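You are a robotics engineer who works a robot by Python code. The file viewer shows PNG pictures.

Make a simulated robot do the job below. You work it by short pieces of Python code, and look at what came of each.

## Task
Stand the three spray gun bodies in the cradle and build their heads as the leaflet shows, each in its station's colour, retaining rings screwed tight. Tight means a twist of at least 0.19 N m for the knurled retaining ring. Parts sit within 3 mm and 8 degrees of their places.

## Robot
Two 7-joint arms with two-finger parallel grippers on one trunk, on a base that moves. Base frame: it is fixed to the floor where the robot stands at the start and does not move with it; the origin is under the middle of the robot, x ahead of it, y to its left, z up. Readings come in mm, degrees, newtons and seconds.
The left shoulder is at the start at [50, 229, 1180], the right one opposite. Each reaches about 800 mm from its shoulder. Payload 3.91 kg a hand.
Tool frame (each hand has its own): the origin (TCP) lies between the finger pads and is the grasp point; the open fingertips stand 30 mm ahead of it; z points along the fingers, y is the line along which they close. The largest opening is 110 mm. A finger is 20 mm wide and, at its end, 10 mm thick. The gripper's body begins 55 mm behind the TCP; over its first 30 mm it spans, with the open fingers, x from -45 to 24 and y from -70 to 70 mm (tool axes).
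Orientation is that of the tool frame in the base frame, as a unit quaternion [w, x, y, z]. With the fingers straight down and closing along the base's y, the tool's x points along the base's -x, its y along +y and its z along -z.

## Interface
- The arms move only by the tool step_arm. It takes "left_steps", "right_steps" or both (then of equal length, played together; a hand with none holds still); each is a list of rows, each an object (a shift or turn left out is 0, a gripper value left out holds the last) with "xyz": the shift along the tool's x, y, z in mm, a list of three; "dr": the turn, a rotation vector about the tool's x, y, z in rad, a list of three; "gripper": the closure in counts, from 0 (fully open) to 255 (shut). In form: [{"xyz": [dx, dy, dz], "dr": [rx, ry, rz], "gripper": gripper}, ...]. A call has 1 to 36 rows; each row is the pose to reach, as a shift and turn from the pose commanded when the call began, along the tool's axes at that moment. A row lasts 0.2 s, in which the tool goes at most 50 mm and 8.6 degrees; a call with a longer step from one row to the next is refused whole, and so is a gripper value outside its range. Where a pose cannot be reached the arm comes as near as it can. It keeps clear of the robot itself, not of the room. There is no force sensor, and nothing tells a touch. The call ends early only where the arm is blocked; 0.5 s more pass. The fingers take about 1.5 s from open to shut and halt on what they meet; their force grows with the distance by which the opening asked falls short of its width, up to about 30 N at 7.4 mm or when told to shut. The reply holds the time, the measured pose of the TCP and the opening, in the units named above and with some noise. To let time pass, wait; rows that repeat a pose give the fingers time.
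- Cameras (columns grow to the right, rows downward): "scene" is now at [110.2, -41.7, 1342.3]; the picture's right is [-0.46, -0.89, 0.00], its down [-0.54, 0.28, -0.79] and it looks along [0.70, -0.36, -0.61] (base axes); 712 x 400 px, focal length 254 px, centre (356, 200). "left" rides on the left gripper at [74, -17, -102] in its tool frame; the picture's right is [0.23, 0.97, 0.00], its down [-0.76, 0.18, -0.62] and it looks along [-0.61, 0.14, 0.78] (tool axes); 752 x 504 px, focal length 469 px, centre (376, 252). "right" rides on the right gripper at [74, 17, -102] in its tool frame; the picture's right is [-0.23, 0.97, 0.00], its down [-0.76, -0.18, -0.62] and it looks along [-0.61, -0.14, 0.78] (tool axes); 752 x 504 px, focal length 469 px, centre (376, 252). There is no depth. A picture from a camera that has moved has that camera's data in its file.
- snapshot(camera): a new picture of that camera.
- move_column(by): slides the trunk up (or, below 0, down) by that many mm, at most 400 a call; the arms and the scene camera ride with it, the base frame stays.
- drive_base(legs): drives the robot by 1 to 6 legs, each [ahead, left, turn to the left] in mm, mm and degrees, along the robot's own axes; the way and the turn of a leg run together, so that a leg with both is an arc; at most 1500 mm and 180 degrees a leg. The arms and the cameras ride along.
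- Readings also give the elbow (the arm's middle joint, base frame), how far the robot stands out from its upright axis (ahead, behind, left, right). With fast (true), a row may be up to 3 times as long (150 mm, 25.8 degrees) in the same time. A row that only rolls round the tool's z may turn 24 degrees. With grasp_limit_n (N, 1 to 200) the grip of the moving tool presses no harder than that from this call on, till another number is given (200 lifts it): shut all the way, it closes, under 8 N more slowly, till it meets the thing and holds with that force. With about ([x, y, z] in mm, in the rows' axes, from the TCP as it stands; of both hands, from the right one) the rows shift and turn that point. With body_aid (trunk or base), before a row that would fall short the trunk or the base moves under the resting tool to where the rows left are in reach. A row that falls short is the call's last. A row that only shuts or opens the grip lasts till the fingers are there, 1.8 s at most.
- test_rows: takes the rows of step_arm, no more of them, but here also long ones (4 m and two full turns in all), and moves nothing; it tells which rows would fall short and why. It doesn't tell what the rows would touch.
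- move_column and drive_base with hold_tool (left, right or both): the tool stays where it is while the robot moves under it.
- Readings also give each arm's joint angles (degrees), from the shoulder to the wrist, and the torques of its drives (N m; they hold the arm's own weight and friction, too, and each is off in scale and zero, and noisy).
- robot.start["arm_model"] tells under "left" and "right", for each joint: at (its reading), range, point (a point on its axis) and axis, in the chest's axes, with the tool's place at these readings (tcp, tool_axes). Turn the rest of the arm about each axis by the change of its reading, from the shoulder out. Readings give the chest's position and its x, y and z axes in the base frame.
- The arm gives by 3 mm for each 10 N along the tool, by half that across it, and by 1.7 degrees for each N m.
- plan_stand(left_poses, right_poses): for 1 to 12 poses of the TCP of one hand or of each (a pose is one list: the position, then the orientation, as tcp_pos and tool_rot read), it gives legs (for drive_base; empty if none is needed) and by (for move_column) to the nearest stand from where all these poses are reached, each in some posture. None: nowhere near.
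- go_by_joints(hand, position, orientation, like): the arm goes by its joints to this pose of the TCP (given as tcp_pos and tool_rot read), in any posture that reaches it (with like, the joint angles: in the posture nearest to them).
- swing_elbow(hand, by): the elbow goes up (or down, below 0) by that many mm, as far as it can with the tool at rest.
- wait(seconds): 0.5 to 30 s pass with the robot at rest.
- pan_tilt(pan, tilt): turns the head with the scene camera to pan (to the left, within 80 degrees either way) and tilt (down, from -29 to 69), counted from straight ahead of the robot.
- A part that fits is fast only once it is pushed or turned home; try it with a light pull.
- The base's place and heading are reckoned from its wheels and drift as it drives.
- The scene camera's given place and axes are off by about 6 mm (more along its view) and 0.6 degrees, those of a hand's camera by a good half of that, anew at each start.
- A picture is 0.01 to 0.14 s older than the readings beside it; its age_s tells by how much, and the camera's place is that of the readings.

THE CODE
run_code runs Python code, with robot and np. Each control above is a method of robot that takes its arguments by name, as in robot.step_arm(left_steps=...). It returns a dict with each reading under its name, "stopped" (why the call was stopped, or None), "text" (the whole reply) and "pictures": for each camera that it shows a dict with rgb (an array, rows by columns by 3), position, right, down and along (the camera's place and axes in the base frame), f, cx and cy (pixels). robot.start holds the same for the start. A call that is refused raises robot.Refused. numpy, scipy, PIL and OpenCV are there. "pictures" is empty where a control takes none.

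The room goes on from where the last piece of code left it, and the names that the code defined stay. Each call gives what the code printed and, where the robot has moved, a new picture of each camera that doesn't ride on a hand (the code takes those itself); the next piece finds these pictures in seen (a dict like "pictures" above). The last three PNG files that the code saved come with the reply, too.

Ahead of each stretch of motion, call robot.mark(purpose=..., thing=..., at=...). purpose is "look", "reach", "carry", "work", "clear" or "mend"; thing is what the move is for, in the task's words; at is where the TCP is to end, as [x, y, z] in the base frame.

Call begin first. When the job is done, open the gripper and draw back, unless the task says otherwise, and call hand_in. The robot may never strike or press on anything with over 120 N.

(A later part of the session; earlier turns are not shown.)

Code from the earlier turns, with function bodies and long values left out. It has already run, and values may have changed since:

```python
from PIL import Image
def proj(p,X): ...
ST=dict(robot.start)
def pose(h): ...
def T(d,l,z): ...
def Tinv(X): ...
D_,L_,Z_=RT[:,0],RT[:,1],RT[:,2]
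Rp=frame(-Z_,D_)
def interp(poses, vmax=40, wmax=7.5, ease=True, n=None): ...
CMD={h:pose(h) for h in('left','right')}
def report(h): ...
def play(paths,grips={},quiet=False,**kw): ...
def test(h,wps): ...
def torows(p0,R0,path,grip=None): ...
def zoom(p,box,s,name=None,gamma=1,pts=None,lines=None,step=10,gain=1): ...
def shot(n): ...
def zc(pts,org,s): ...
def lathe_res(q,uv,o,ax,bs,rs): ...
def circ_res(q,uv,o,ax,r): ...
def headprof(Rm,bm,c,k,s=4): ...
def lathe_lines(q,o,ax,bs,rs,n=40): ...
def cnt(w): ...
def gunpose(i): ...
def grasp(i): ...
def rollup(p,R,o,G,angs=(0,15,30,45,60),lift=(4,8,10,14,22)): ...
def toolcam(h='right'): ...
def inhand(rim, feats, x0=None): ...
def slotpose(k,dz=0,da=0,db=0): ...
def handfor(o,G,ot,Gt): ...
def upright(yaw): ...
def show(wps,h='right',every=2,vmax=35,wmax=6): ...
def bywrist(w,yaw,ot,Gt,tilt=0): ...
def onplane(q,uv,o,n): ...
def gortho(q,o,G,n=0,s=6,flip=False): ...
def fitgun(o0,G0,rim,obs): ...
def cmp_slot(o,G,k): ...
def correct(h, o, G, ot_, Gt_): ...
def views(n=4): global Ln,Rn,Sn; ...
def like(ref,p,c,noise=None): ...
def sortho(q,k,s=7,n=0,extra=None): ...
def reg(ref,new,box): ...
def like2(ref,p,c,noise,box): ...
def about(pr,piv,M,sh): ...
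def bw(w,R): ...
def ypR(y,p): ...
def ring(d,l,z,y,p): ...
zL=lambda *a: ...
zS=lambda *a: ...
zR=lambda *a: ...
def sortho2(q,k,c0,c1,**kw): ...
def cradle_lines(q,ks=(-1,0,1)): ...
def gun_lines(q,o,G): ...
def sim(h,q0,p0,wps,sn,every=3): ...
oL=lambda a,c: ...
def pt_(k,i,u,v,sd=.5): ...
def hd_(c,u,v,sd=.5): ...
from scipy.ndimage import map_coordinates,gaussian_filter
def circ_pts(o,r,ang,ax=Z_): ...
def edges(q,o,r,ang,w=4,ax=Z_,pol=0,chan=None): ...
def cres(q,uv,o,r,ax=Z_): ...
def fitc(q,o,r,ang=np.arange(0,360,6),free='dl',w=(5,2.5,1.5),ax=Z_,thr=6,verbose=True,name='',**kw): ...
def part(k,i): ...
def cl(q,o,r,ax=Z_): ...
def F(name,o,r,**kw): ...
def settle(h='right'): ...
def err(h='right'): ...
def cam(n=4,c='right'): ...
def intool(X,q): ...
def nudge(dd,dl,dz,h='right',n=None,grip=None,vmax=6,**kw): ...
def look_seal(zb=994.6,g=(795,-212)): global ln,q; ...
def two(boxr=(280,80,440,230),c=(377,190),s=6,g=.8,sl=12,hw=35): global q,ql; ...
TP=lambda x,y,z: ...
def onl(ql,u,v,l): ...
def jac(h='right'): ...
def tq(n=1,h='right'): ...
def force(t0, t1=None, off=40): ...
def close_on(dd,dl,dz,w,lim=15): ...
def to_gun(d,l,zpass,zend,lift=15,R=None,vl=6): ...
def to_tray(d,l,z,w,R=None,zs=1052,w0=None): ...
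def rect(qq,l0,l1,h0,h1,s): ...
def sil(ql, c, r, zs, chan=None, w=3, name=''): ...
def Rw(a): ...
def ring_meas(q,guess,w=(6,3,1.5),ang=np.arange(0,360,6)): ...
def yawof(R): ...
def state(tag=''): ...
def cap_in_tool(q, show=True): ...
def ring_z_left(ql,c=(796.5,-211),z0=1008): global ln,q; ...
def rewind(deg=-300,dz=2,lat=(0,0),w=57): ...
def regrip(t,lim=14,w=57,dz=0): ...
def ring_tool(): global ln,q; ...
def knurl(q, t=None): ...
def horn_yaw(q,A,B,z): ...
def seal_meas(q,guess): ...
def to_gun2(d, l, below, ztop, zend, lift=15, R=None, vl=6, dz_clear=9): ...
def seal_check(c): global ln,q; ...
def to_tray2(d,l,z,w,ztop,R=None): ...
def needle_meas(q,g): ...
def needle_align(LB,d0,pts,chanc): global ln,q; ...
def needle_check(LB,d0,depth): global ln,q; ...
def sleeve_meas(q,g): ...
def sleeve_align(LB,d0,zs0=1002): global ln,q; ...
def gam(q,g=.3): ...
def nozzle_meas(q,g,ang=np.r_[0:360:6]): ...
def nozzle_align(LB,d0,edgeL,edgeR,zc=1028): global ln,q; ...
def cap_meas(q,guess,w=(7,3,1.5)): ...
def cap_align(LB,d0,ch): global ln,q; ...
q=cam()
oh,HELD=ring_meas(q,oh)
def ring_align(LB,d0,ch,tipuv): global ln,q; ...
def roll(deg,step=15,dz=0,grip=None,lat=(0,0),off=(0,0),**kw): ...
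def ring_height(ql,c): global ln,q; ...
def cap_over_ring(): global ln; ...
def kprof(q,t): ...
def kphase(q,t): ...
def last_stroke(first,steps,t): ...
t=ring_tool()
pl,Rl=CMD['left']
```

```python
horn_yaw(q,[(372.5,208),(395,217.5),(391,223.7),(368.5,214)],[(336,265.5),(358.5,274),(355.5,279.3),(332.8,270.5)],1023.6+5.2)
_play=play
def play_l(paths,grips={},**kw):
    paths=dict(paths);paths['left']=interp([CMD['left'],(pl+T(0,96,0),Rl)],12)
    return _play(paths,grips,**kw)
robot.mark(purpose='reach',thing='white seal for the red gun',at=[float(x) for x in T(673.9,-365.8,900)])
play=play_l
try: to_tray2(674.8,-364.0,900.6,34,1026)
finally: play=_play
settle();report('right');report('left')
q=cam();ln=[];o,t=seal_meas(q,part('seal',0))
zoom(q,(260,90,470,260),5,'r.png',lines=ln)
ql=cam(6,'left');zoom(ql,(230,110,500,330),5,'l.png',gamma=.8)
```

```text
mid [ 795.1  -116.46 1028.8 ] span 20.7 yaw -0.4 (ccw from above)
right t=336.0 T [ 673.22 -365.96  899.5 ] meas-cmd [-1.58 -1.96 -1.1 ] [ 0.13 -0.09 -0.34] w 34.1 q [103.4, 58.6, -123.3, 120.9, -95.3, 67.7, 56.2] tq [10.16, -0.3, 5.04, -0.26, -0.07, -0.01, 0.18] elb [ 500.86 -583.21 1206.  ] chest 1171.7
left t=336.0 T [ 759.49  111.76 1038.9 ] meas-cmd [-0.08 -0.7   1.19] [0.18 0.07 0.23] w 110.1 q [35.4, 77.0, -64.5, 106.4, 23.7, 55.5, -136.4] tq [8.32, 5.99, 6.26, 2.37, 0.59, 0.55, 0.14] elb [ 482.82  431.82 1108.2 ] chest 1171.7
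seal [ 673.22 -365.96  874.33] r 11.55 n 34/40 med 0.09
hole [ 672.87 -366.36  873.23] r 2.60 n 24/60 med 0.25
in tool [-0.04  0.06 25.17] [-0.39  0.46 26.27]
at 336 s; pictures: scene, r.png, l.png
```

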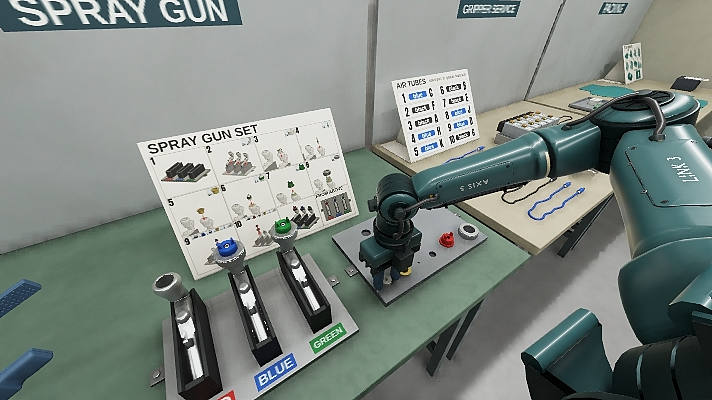

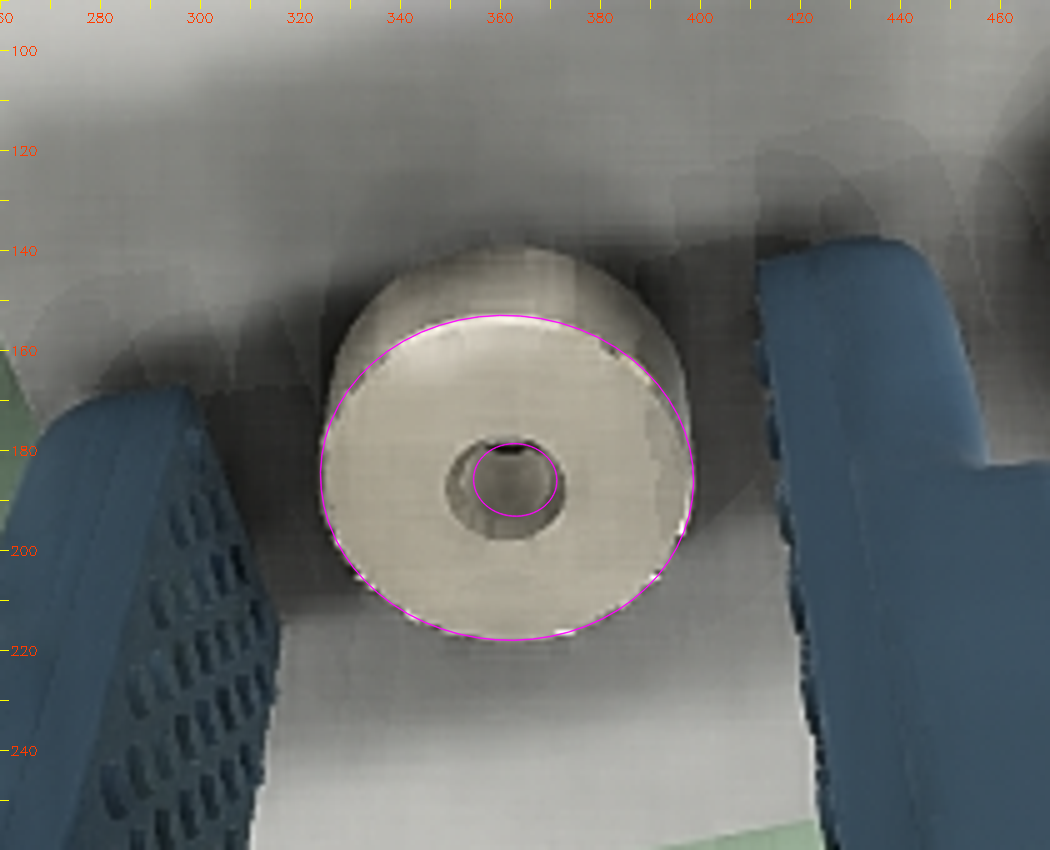

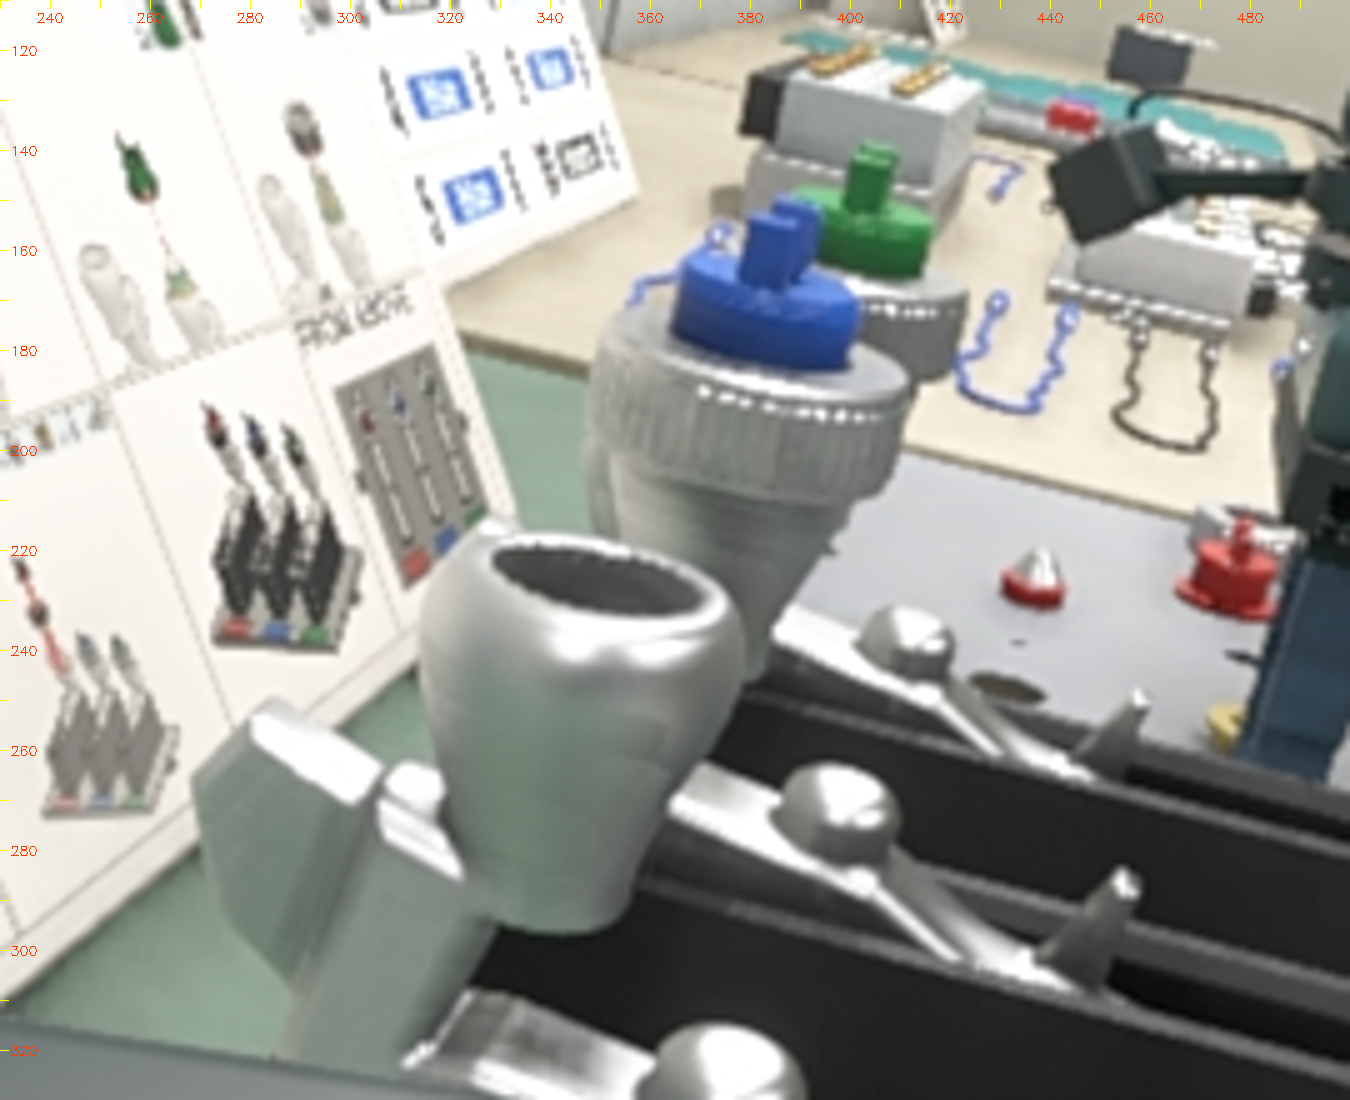

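```python
q_=q;q=ql;ln=[];F('red bore',T(794,-20.5,994.4),12.3,free='dz',pol=1,w=(4,2,1.5));q=q_
RD=np.array([794.2,-19.7])
print(test('right',[(T(700,-300,1070),Rp),(T(RD[0],RD[1],1090),Rp),(T(RD[0],RD[1],1022),Rp),(T(RD[0],RD[1],1022),Rw(85)),(T(RD[0],RD[1],1022),Rw(-60)),(T(RD[0],RD[1],1022),Rw(-200))]))
close_on(0,-.2,0,34,15)
q=cam();ln=[];o,HELD=seal_meas(q,o)
assert 21<ST['right_width']<24
robot.mark(purpose='carry',thing='white seal to the red gun',at=[float(x) for x in T(RD[0],RD[1],1026)])
to_gun2(RD[0]-HELD[0],RD[1],34,995,1038,lift=8,vl=8)
settle();report('right');TQG=tq()
two(c=(351,215),hw=50)
```

```text
red bore [793.68 -20.5  994.9 ] r 12.30 n 40/60 med 0.16
Traceback (most recent call last):
  File "code175", line 3, in <module>
    print(test('right',[(T(700,-300,1070),Rp),(T(RD[0],RD[1],1090),Rp),(T(RD[0],RD[1],1022),Rp),(T(RD[0],RD[1],1022),Rw(85)),(T(RD[0],RD[1],1022),Rw(-60)),(T(RD[0],RD[1],1022),Rw(-200))]))
          ~~~~^^^^^^^^^^^^^^^^^^^^^^^^^^^^^^^^^^^^^^^^^^^^^^^^^^^^^^^^^^^^^^^^^^^^^^^^^^^^^^^^^^^^^^^^^^^^^^^^^^^^^^^^^^^^^^^^^^^^^^^^^^^^^^^^^^^^^^^^^^^^^^^^^^^^^^^^^^^^^^^^^^^^^^^^^^^^^
  File "code9", line 40, in test
    return robot.test_rows(**{h+'_steps':torows(*CMD[h],path)})['text']
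           ~~~~~~~~~~~~~~~^^^^^^^^^^^^^^^^^^^^^^^^^^^^^^^^^^^^^
Refused: the rows must be a list of 1 to 36 entries
at 336 s; pictures: none, as the robot has not moved
```

```python
wps=[(T(700,-300,1070),Rp),(T(RD[0],RD[1],1090),Rp),(T(RD[0],RD[1],1022),Rp)]+[(T(RD[0],RD[1],1022),Rw(a)) for a in (45,85,20,-60,-130,-200)]
tx=robot.test_rows(right_steps=torows(*CMD['right'],wps))['text'];print(tx)
assert 'every row' in tx
close_on(0,-.2,0,34,15)
q=cam();ln=[];o,HELD=seal_meas(q,o)
assert 21<ST['right_width']<24
robot.mark(purpose='carry',thing='white seal to the red gun',at=[float(x) for x in T(RD[0],RD[1],1026)])
to_gun2(RD[0]-HELD[0],RD[1],34,995,1038,lift=8,vl=8)
settle();report('right');TQG=tq()
two(c=(351,215),hw=50)
```

```text
every row is in reach
right t=337.1 T [ 673.32 -365.93  899.6 ] meas-cmd [-1.48 -1.73 -1.  ] [ 0.  0. -0.] w 22.4 q [103.4, 58.6, -123.2, 120.9, -95.3, 67.7, 55.8] tq [9.78, -0.47, 4.98, -0.41, -0.08, 0.0, 0.22] elb [ 500.86 -583.21 1206.  ] chest 1171.7
seal [ 673.28 -365.43  874.33] r 11.55 n 31/40 med 0.09
hole [ 672.99 -366.18  873.23] r 2.60 n 30/60 med 0.13
in tool [-0.03 -0.49 25.27] [-0.32  0.25 26.37]
right t=341.3 T [ 793.64  -22.12 1037.5 ] meas-cmd [-0.59 -2.42 -1.5 ] [ 0.  0. -0.] w 22.4 q [107.1, -7.1, -104.5, 66.9, -67.7, 82.0, 64.7] tq [14.09, 2.67, 4.88, -2.31, -0.08, 0.01, 0.21] elb [ 651.67 -284.33 1262.5 ] chest 1175.8
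at 341 s; pictures: scene, two.png
```

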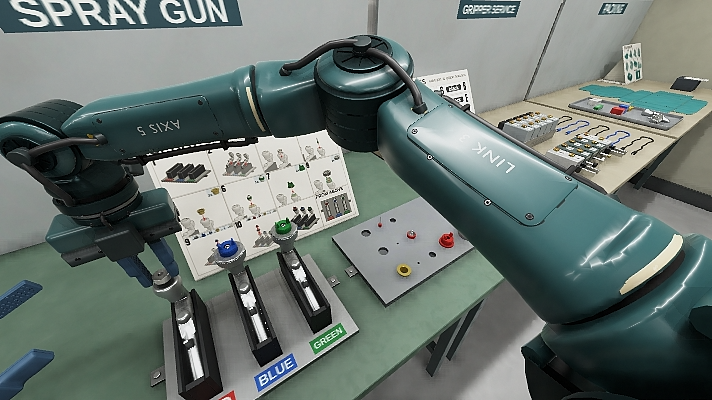

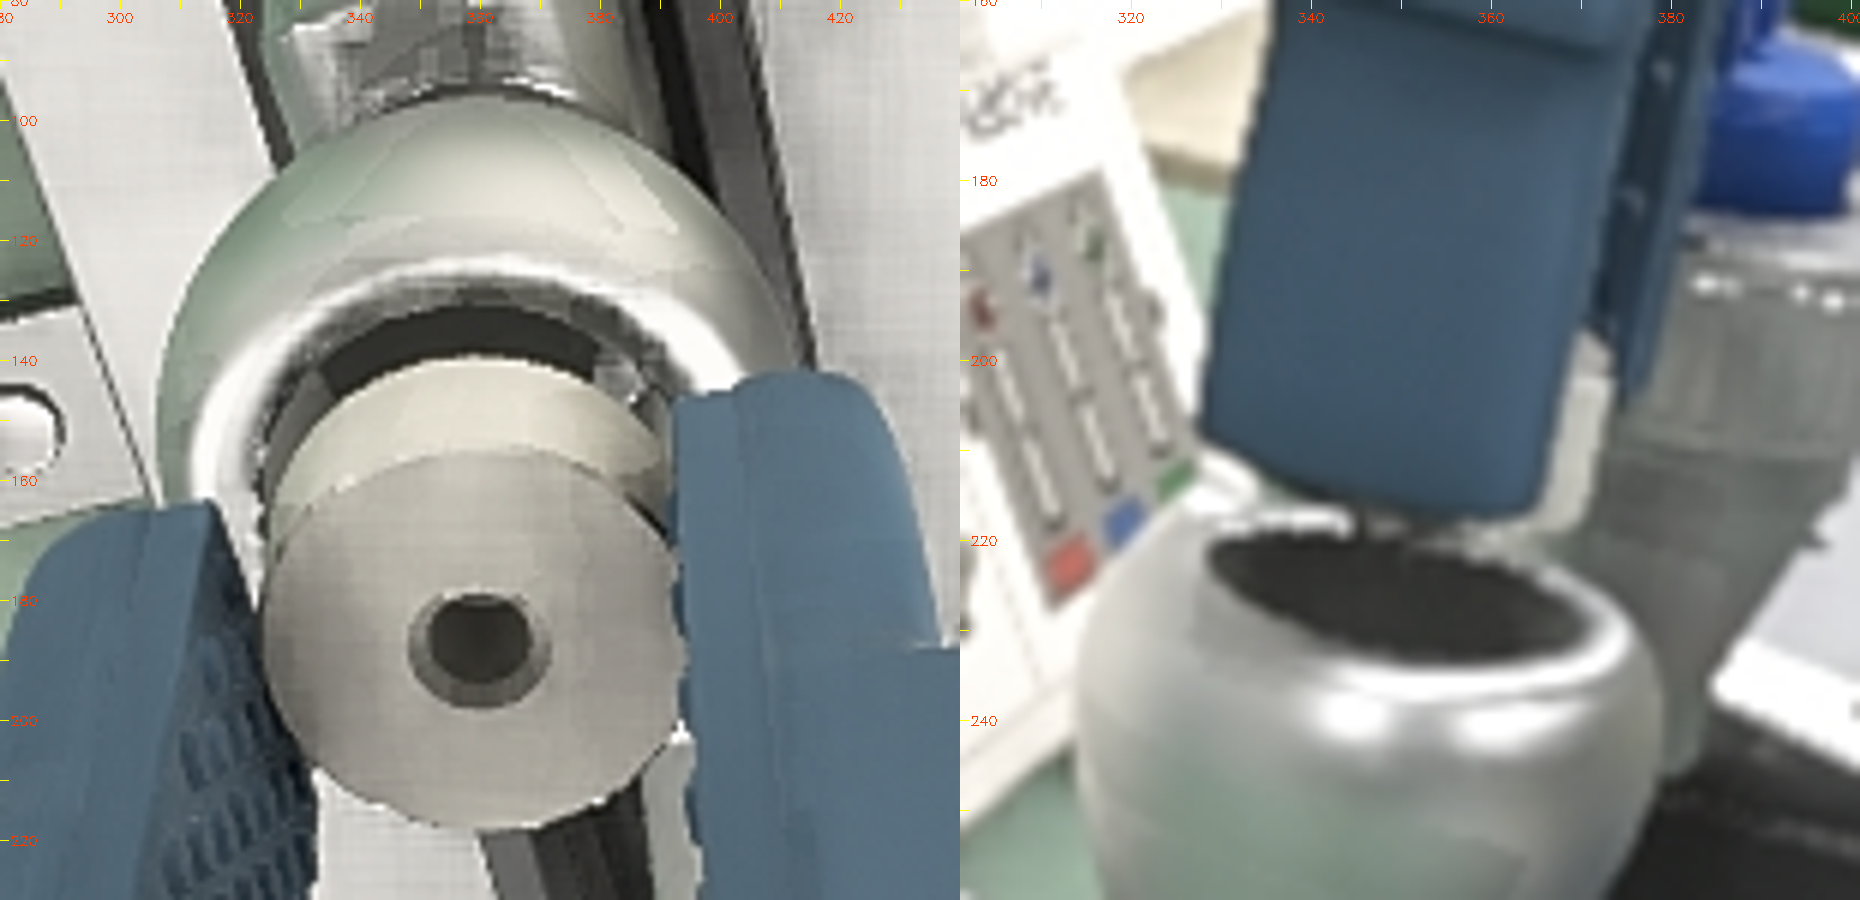

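```python
qR=q;q=ql;ln=[];LB=-20.7
bl,_=F('bore L',T(793.7,LB,994.8),12.3,free='dz',pol=1,w=(3,2,1.5),ang=np.r_[0:200:5,320:360:5])
e=onl(ql,371.7,211,LB-2.3-.5);print('seal right edge',Tinv(e),'-> centre d',Tinv(e)[0]+11.55*.98)
ds=Tinv(e)[0]+11.55*.98
ln.append(cl(q,T(ds,LB-.5,1002.5),11.4))
zoom(q,(315,185,395,250),12,'l.png',lines=ln)
q=qR;ln=[];p,R=q['tcp'];sp=p+R@HELD
o,t=seal_meas(q,sp)
q=gam(qR)
b,_=F('bore',T(Tinv(o)[0]-.8,Tinv(o)[1]+.5,sp[2]-8.7-7.7),12.42,free='dl',ang=np.r_[-55:60:3],pol=1,w=(3,2,1.5));q=qR
print('need',Tinv(b-o),'L',Tinv(bl)[0]-ds)
zoom(q,(290,90,430,230),6,'r.png',lines=ln,gamma=.7)
```

```text
bore L [793.63 -20.7  994.66] r 12.30 n 37/48 med 0.11
seal right edge [ 783.67  -23.5  1005.59] -> centre d 794.9919754420578
seal [ 793.53  -21.62 1012.23] r 11.55 n 22/40 med 0.12
hole [ 793.3   -21.57 1011.13] r 2.60 n 60/60 med 0.10
in tool [-0.11 -0.5  25.27] [-0.34 -0.55 26.37]
bore [792.7  -20.73 995.83] r 12.42 n 29/39 med 0.08
need [ -0.83   0.89 -16.4 ] L -1.3658713656592454
at 341 s; pictures: l.png, r.png
```

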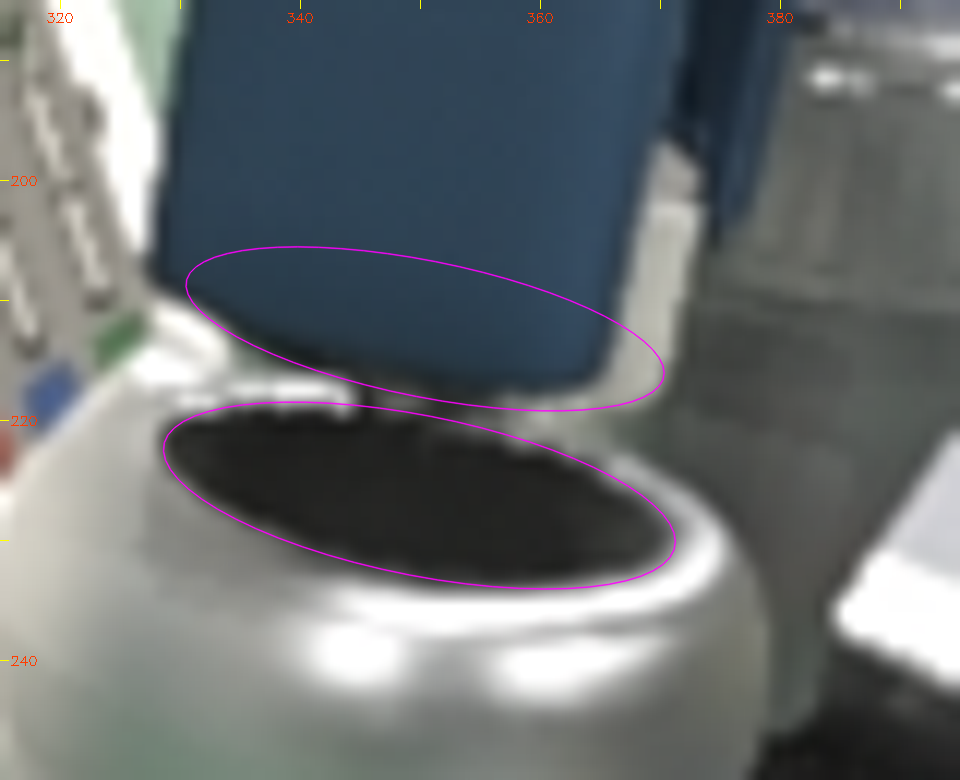

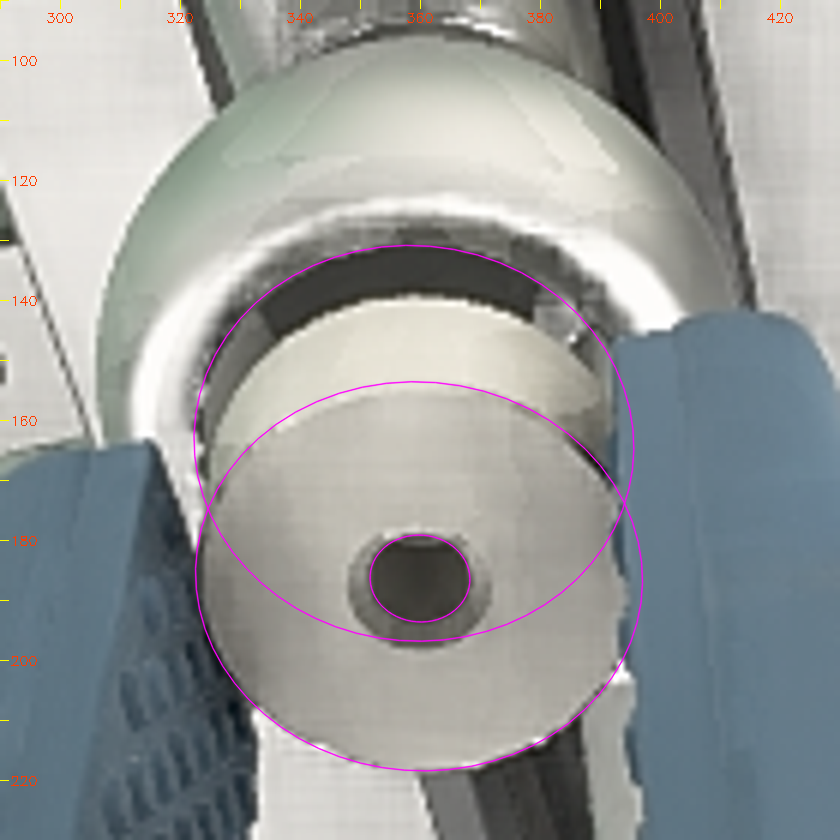

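```python
p,R=CMD['right']
path=interp([(p,R),(p+T(-1.0,.7,-4),R),(p+T(-1.0,.7,-10.5),R)],3,ease=False)
play({'right':path},quiet=True);report('right');print(force(TQG))
two(c=(351,220),hw=50)
```

```text
right t=342.3 T [ 793.15  -20.7  1025.9 ] meas-cmd [-0.08 -1.7  -2.6 ] [ 0.02 -0.11 -0.  ] w 22.4 q [106.2, -7.2, -105.2, 67.4, -68.3, 80.9, 65.2] tq [13.8, 2.72, 4.89, -2.61, -0.08, -0.07, 0.17] elb [ 651.59 -285.94 1256.3 ] chest 1175.8
[-0.3 -0.3  0.2]
at 342 s; pictures: scene, two.png
```

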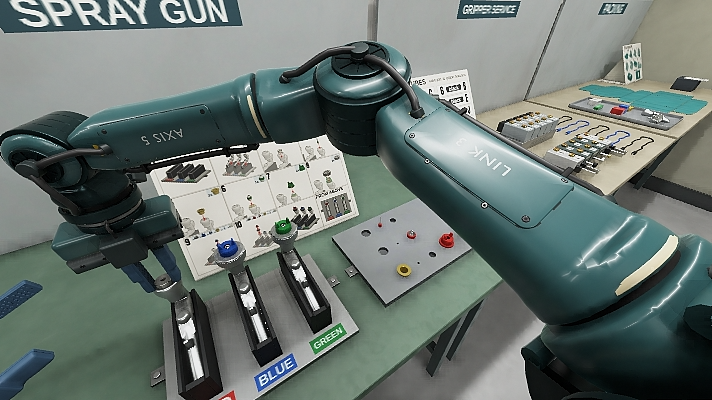

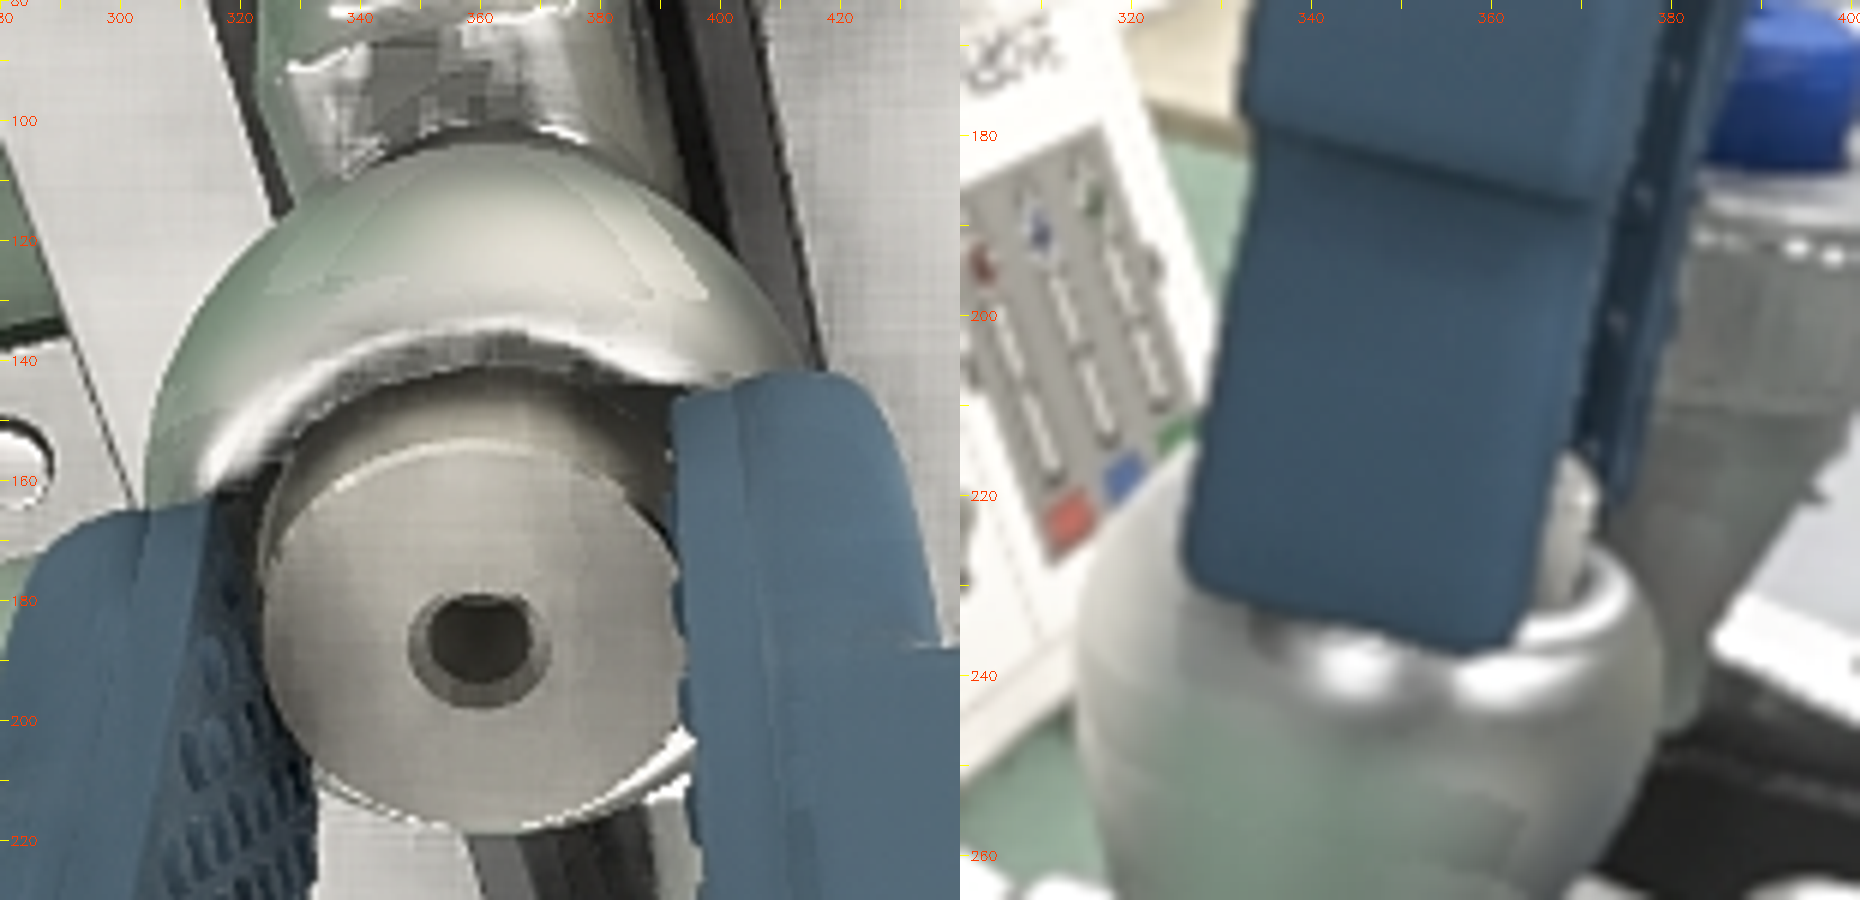

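```python
robot.mark(purpose='clear',thing='white seal in the red gun',at=[float(x) for x in pose('right')[0]])
play({'right':[CMD['right']]},{'right':cnt(30)},quiet=True)
b=seal_check(Tinv(pose('right')[0])[:2]);print(Tinv(CMD['right'][0]))
```

```text
bore [793.47 -20.04 994.6 ] r 12.40 n 47/60 med 0.14
bore [794.01 -20.2  995.57] r 12.42 n 49/60 med 0.13
seal edge [794.01 -20.2  976.78] r 11.60 n 25/30 med 0.10
depth 18.781907326317764 bore in tool [ 0.84  0.23 30.84]
[ 793.23  -19.   1028.5 ]
at 343 s; pictures: scene, r.png
```

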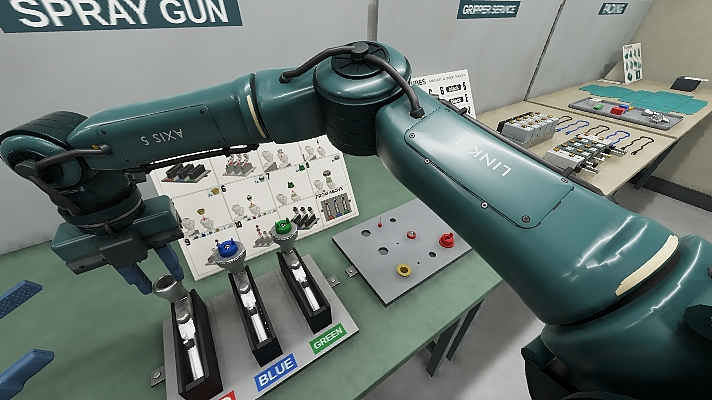

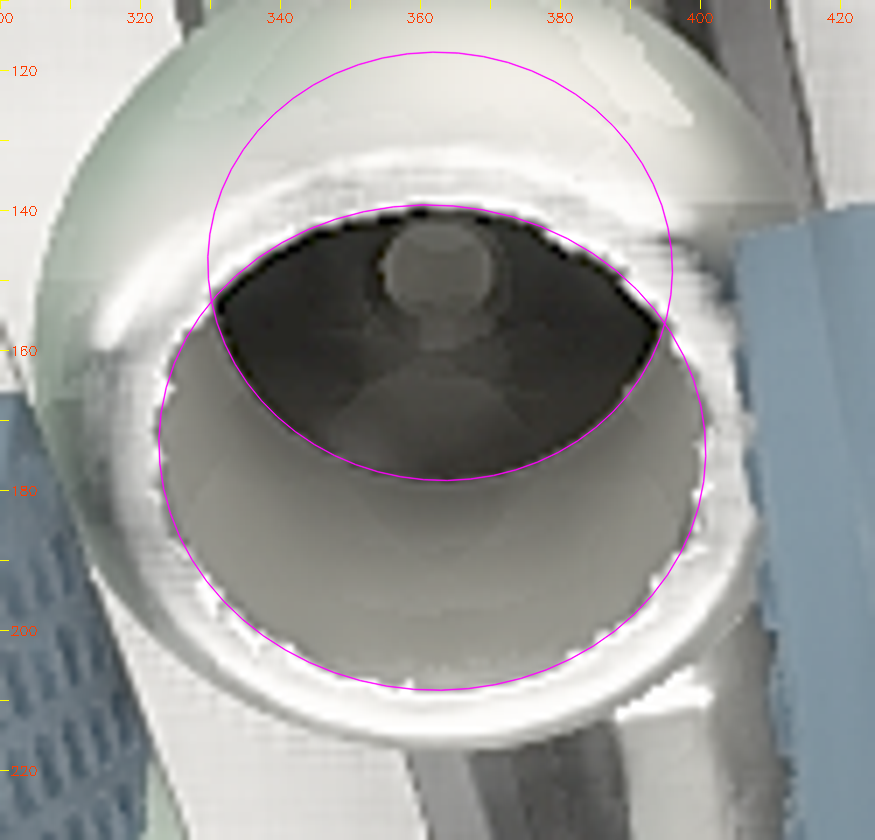

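```python
RD=np.array([793.7,-19.3])
robot.mark(purpose='reach',thing='red needle',at=[float(x) for x in T(817.7,-460.5,917)])
to_tray2(817.9,-459.0,917.2,20,995)
settle();report('right')
q=cam();ln=[];cb,t=needle_meas(q,T(817.6,-460.6,865.8))
zoom(q,(290,110,440,240),6,'r.png',lines=ln)
```

```text
right t=347.5 T [ 816.4  -460.18  917.3 ] meas-cmd [-1.5  -1.18  0.1 ] [-0.21 -0.15  0.11] w 20.4 q [99.0, 49.0, -116.7, 80.8, -80.8, 71.5, 23.4] tq [13.0, -0.86, 5.53, -1.3, -0.07, -0.01, 0.2] elb [ 546.16 -555.66 1198.6 ] chest 1173.7
collar bottom [ 817.81 -460.1   865.8 ] r 4.50 n 24/24 med 0.04
in tool [ 1.28 -0.26 51.5 ]
at 347 s; pictures: scene, r.png
```

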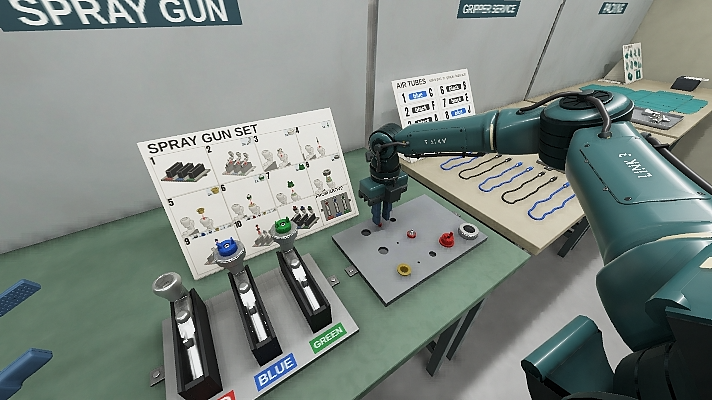

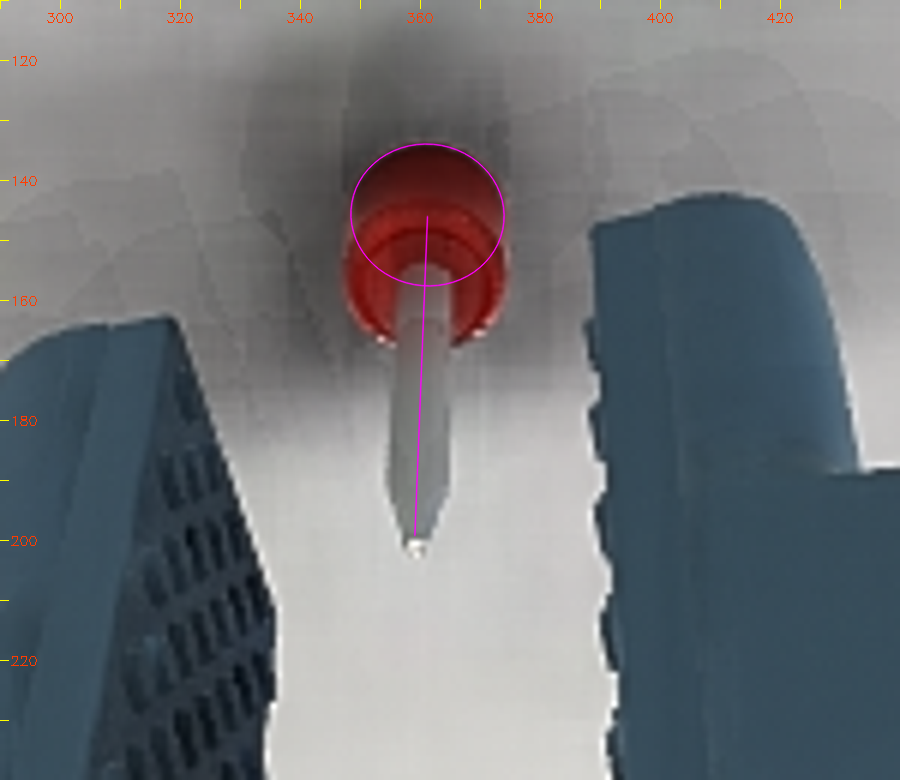

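```python
play({'right':[CMD['right']]},{'right':255},grasp_limit_n=15)
q=cam();ln=[];cb,HELD=needle_meas(q,cb)
assert ST['right_width']>1 and abs(HELD[1]+.25)<.6
robot.mark(purpose='carry',thing='red needle to the red gun',at=[float(x) for x in T(RD[0],RD[1],1028)])
to_gun2(RD[0]-HELD[0],RD[1],62,995,1061,lift=13,vl=5,dz_clear=8)
settle();report('right');TQG=tq()
two(c=(354,200),hw=55)
```

```text
right t=348.4 T [ 816.4  -460.18  917.2 ] meas-cmd [-1.5  -1.18  0.  ] [-0.21 -0.15  0.11] w 1.8 q [99.0, 49.0, -116.7, 80.8, -80.8, 71.5, 23.4] tq [13.5, -0.34, 5.34, -1.44, -0.07, -0.03, 0.19] elb [ 546.16 -555.66 1198.6 ] chest 1173.7
collar bottom [ 817.85 -459.88  865.8 ] r 4.50 n 24/24 med 0.04
in tool [ 1.32 -0.48 51.4 ]
right t=353.2 T [ 791.52  -19.04 1060.1 ] meas-cmd [-0.85  0.26 -1.9 ] [-0.21 -0.15  0.11] w 2.1 q [109.9, -7.4, -103.6, 66.2, -65.5, 84.1, 64.4] tq [13.93, 3.36, 4.98, -2.56, -0.07, 0.01, 0.18] elb [ 644.88 -281.8  1274.9 ] chest 1175.1
at 353 s; pictures: scene, two.png
```

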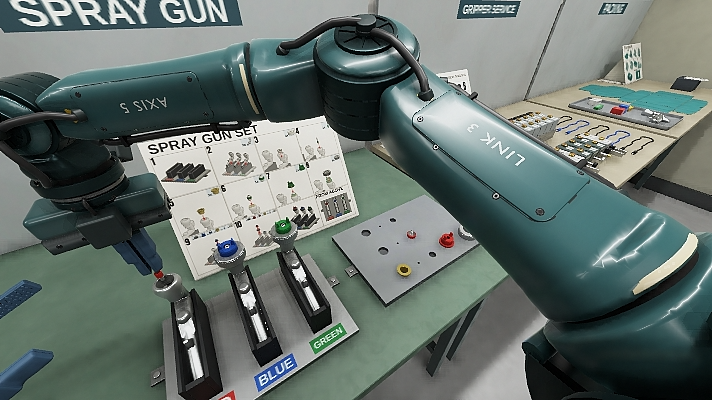

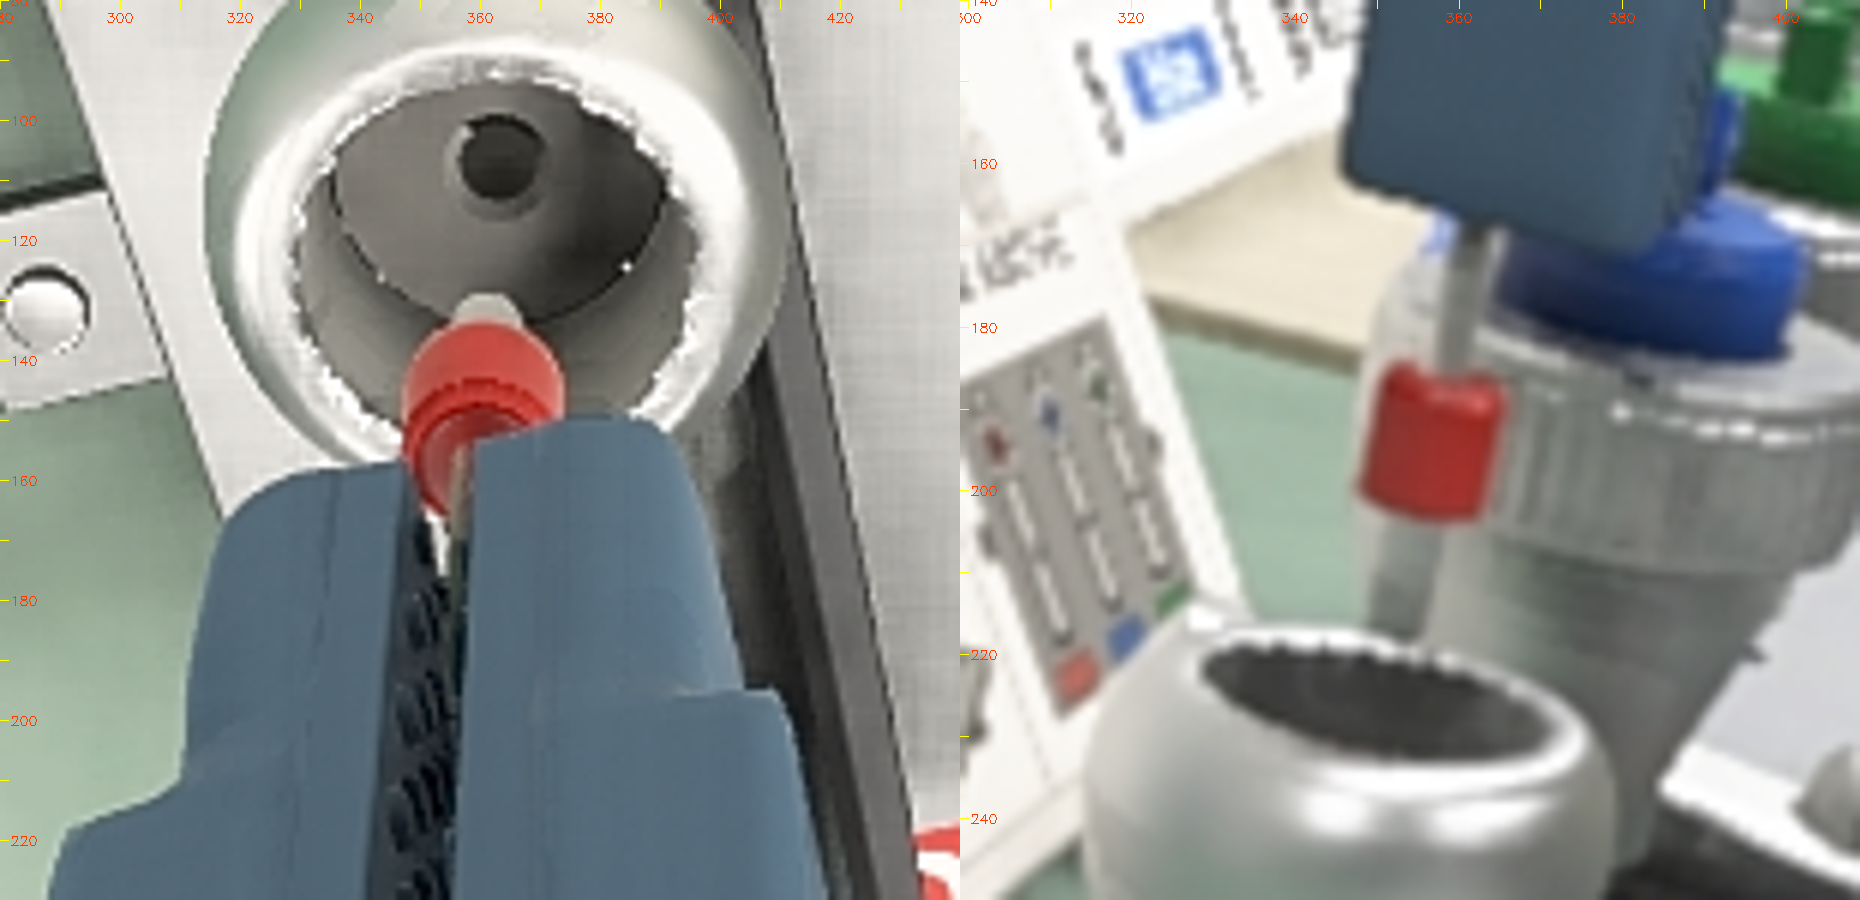

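```python
gap=needle_align(-20.7,793.7,dict(shaft=(362.3,168),collarbot=(355.6,201),tail=(352.4,217.5)),(-2,1,1))
```

```text
collar bottom [ 793.13  -18.79 1008.7 ] r 4.50 n 24/24 med 0.04
bore0 [794.13 -19.44 994.6 ] r 12.42 n 41/58 med 0.15
bore L [793.54 -20.7  994.73] r 12.30 n 35/60 med 0.19
{'shaft': array([ 792.97,  -20.05, 1028.59]), 'collarbot': array([ 793.09,  -20.05, 1009.8 ]), 'tail': array([ 793.06,  -20.05, 1000.06])}
bore [793.79 -19.34 993.63] r 12.42 n 40/58 med 0.15
seal hole [793.58 -19.31 973.93] r 2.65 n 41/60 med 0.10
gap 15.074813239191485 need R bore [  0.66  -0.54 -15.07] hole [  0.44  -0.51 -34.77] L need d 0.48050419815569967 0.4554818737539108
at 353 s; pictures: r.png
```

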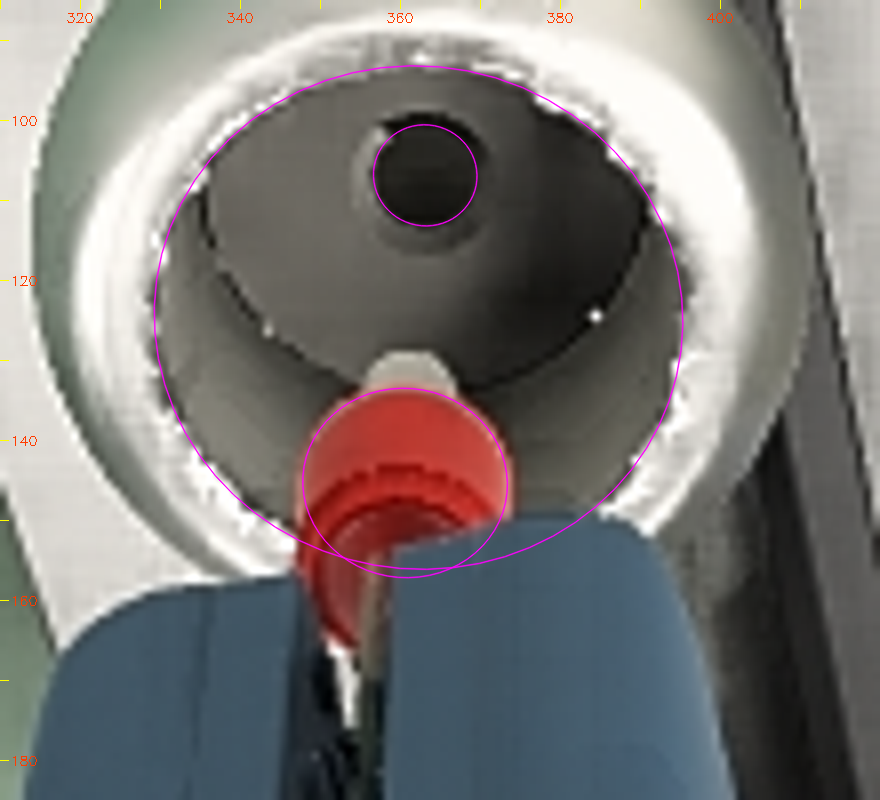

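```python
p,R=CMD['right'];cx=T(.35,-.4,0)
path=interp([(p,R),(p+cx-8*Z_,R),(p+cx-19*Z_,R)],7,ease=False)+interp([(p+cx-19*Z_,R),(p+cx-27.5*Z_,R)],2.6,ease=False)
play({'right':path},quiet=True);report('right');f=force(TQG,off=55);print(f)
if f[2]<3:
    nudge(0,0,-5.5,n=2);report('right');print(force(TQG,off=55))
two(c=(352,215),hw=45)
```

```text
right t=354.8 T [ 792.    -22.58 1034.5 ] meas-cmd [-0.73 -2.88  0.  ] [-0.21 -0.15  0.11] w 2.1 q [107.5, -7.2, -105.4, 67.7, -67.2, 81.3, 65.2] tq [13.61, 3.29, 4.76, -2.35, -0.15, -0.11, 0.25] elb [ 646.62 -285.01 1262.5 ] chest 1175.1
[-0.4 -0.3  1.2]
right t=355.4 T [ 791.23  -21.58 1028.4 ] meas-cmd [-1.5  -1.88 -0.6 ] [-0.08 -0.25  0.11] w 2.1 q [107.1, -7.2, -105.6, 67.8, -67.5, 80.8, 65.3] tq [11.93, 2.2, 3.7, -1.8, -0.13, -0.14, 0.24] elb [ 651.76 -283.66 1262.5 ] chest 1175.2
[-0.3 -0.5  5.5]
at 355 s; pictures: scene, two.png
```

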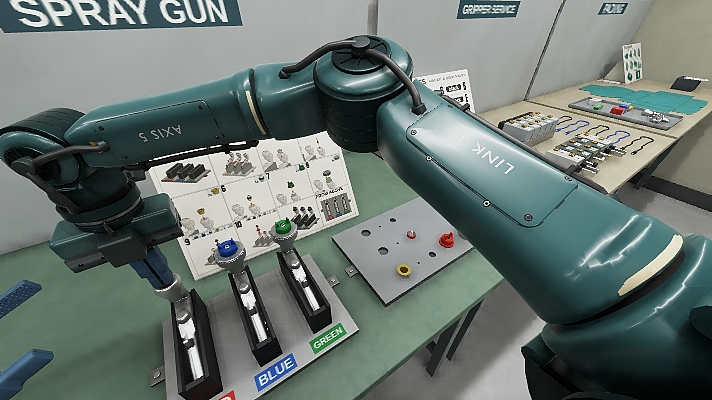

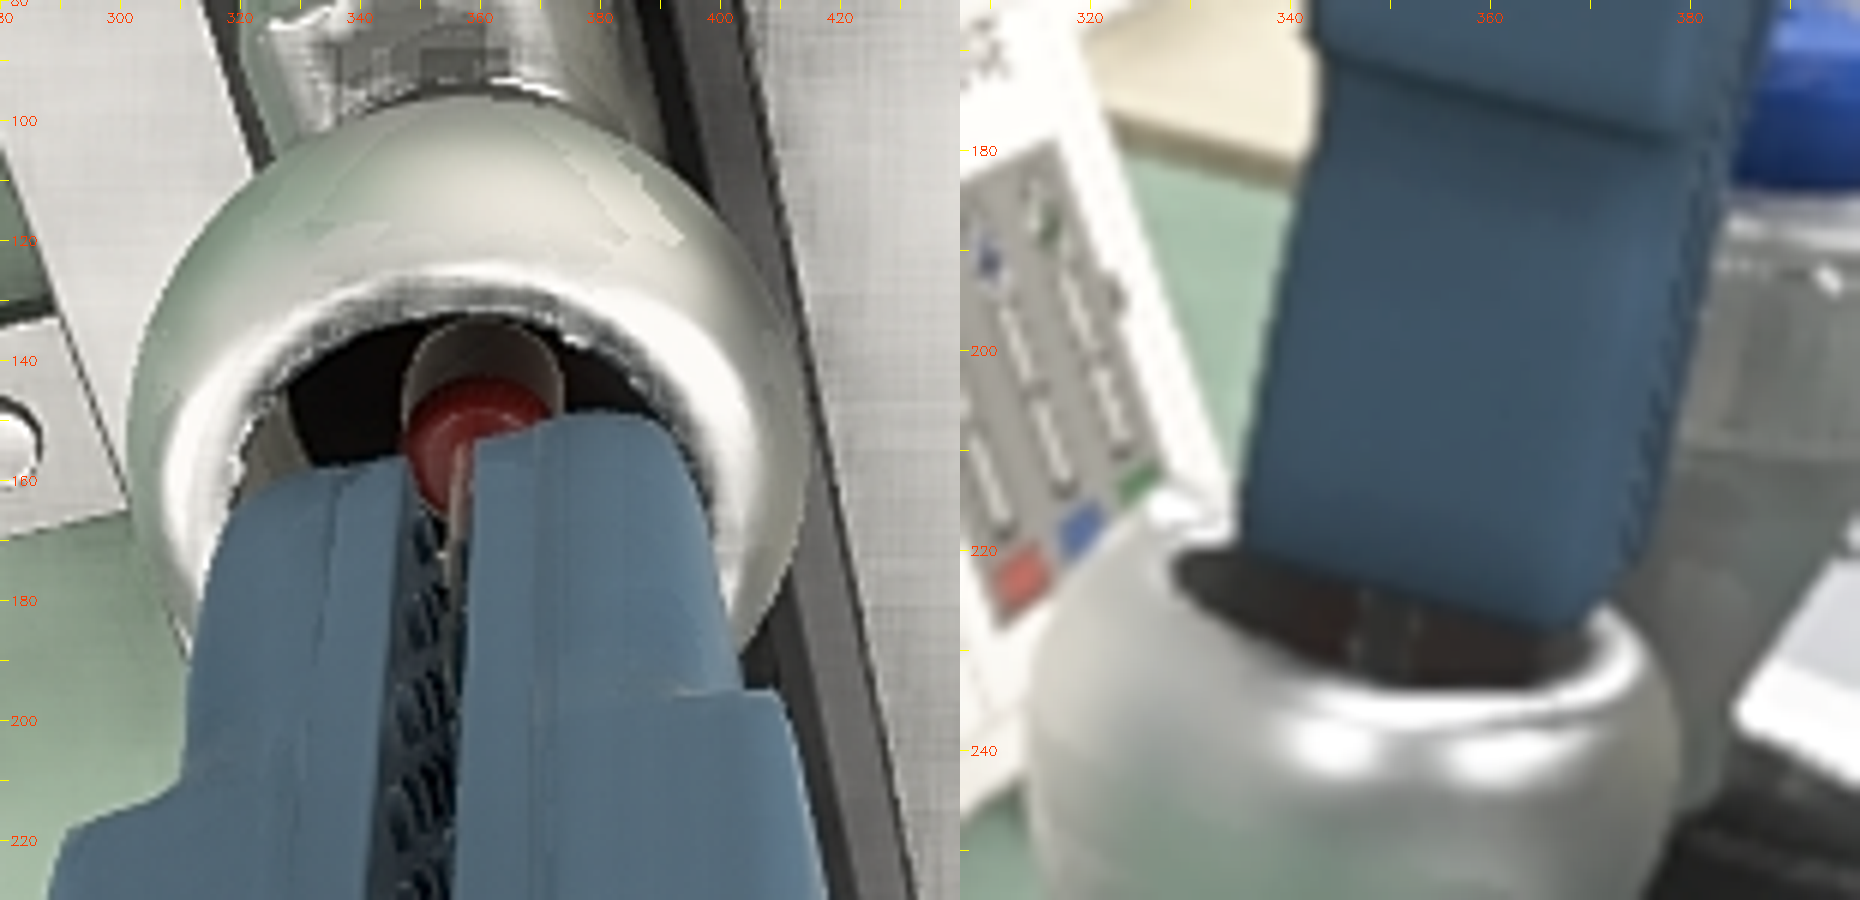

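```python
robot.mark(purpose='clear',thing='red needle',at=[float(x) for x in T(792.7,-19.7,1050)])
p,R=CMD['right']
play({'right':[(p+T(0,0,1),R),(p+T(0,0,2),R)]},{'right':[cnt(14),cnt(20)]},quiet=True)
robot.mark(purpose='reach',thing='brass sleeve for the red gun',at=[float(x) for x in T(674.2,-415.7,898.5)])
to_tray2(674.9,-414.0,898.6,39,1014)
settle();report('right')
q=cam();ql=cam(6,'left');ln=[];o,t=sleeve_meas(q,part('sleeve',0))
a=zoom(q,(270,100,450,260),5.6,lines=ln[2:],gamma=.8);b=zoom(ql,(310,175,390,255),11.2,pts=[proj(ql,T(793.6,-20.7,1013.3))])
Image.fromarray(np.hstack([a[:896],b[:896]])).save('two.png')
```

```text
right t=360.8 T [ 672.7  -415.74  897.9 ] meas-cmd [-2.2  -1.74 -0.7 ] [-0.17 -0.38  0.24] w 39.1 q [104.9, 66.0, -124.9, 118.4, -95.2, 68.3, 46.1] tq [8.82, -1.56, 5.12, -0.54, -0.05, -0.04, 0.19] elb [ 464.57 -600.36 1199.6 ] chest 1174.8
flange [ 672.38 -416.02  872.04] r 15.55 n 40/40 med 0.06
bore [ 672.25 -416.02  872.04] r 9.17 n 56/60 med 0.06
bore [ 672.39 -416.06  872.28] r 9.17 n 55/60 med 0.05
flange [ 672.12 -415.97  871.56] r 15.55 n 40/40 med 0.04
in tool [-0.75  0.15 26.34] [-0.48  0.24 25.62]
at 361 s; pictures: scene, two.png
```

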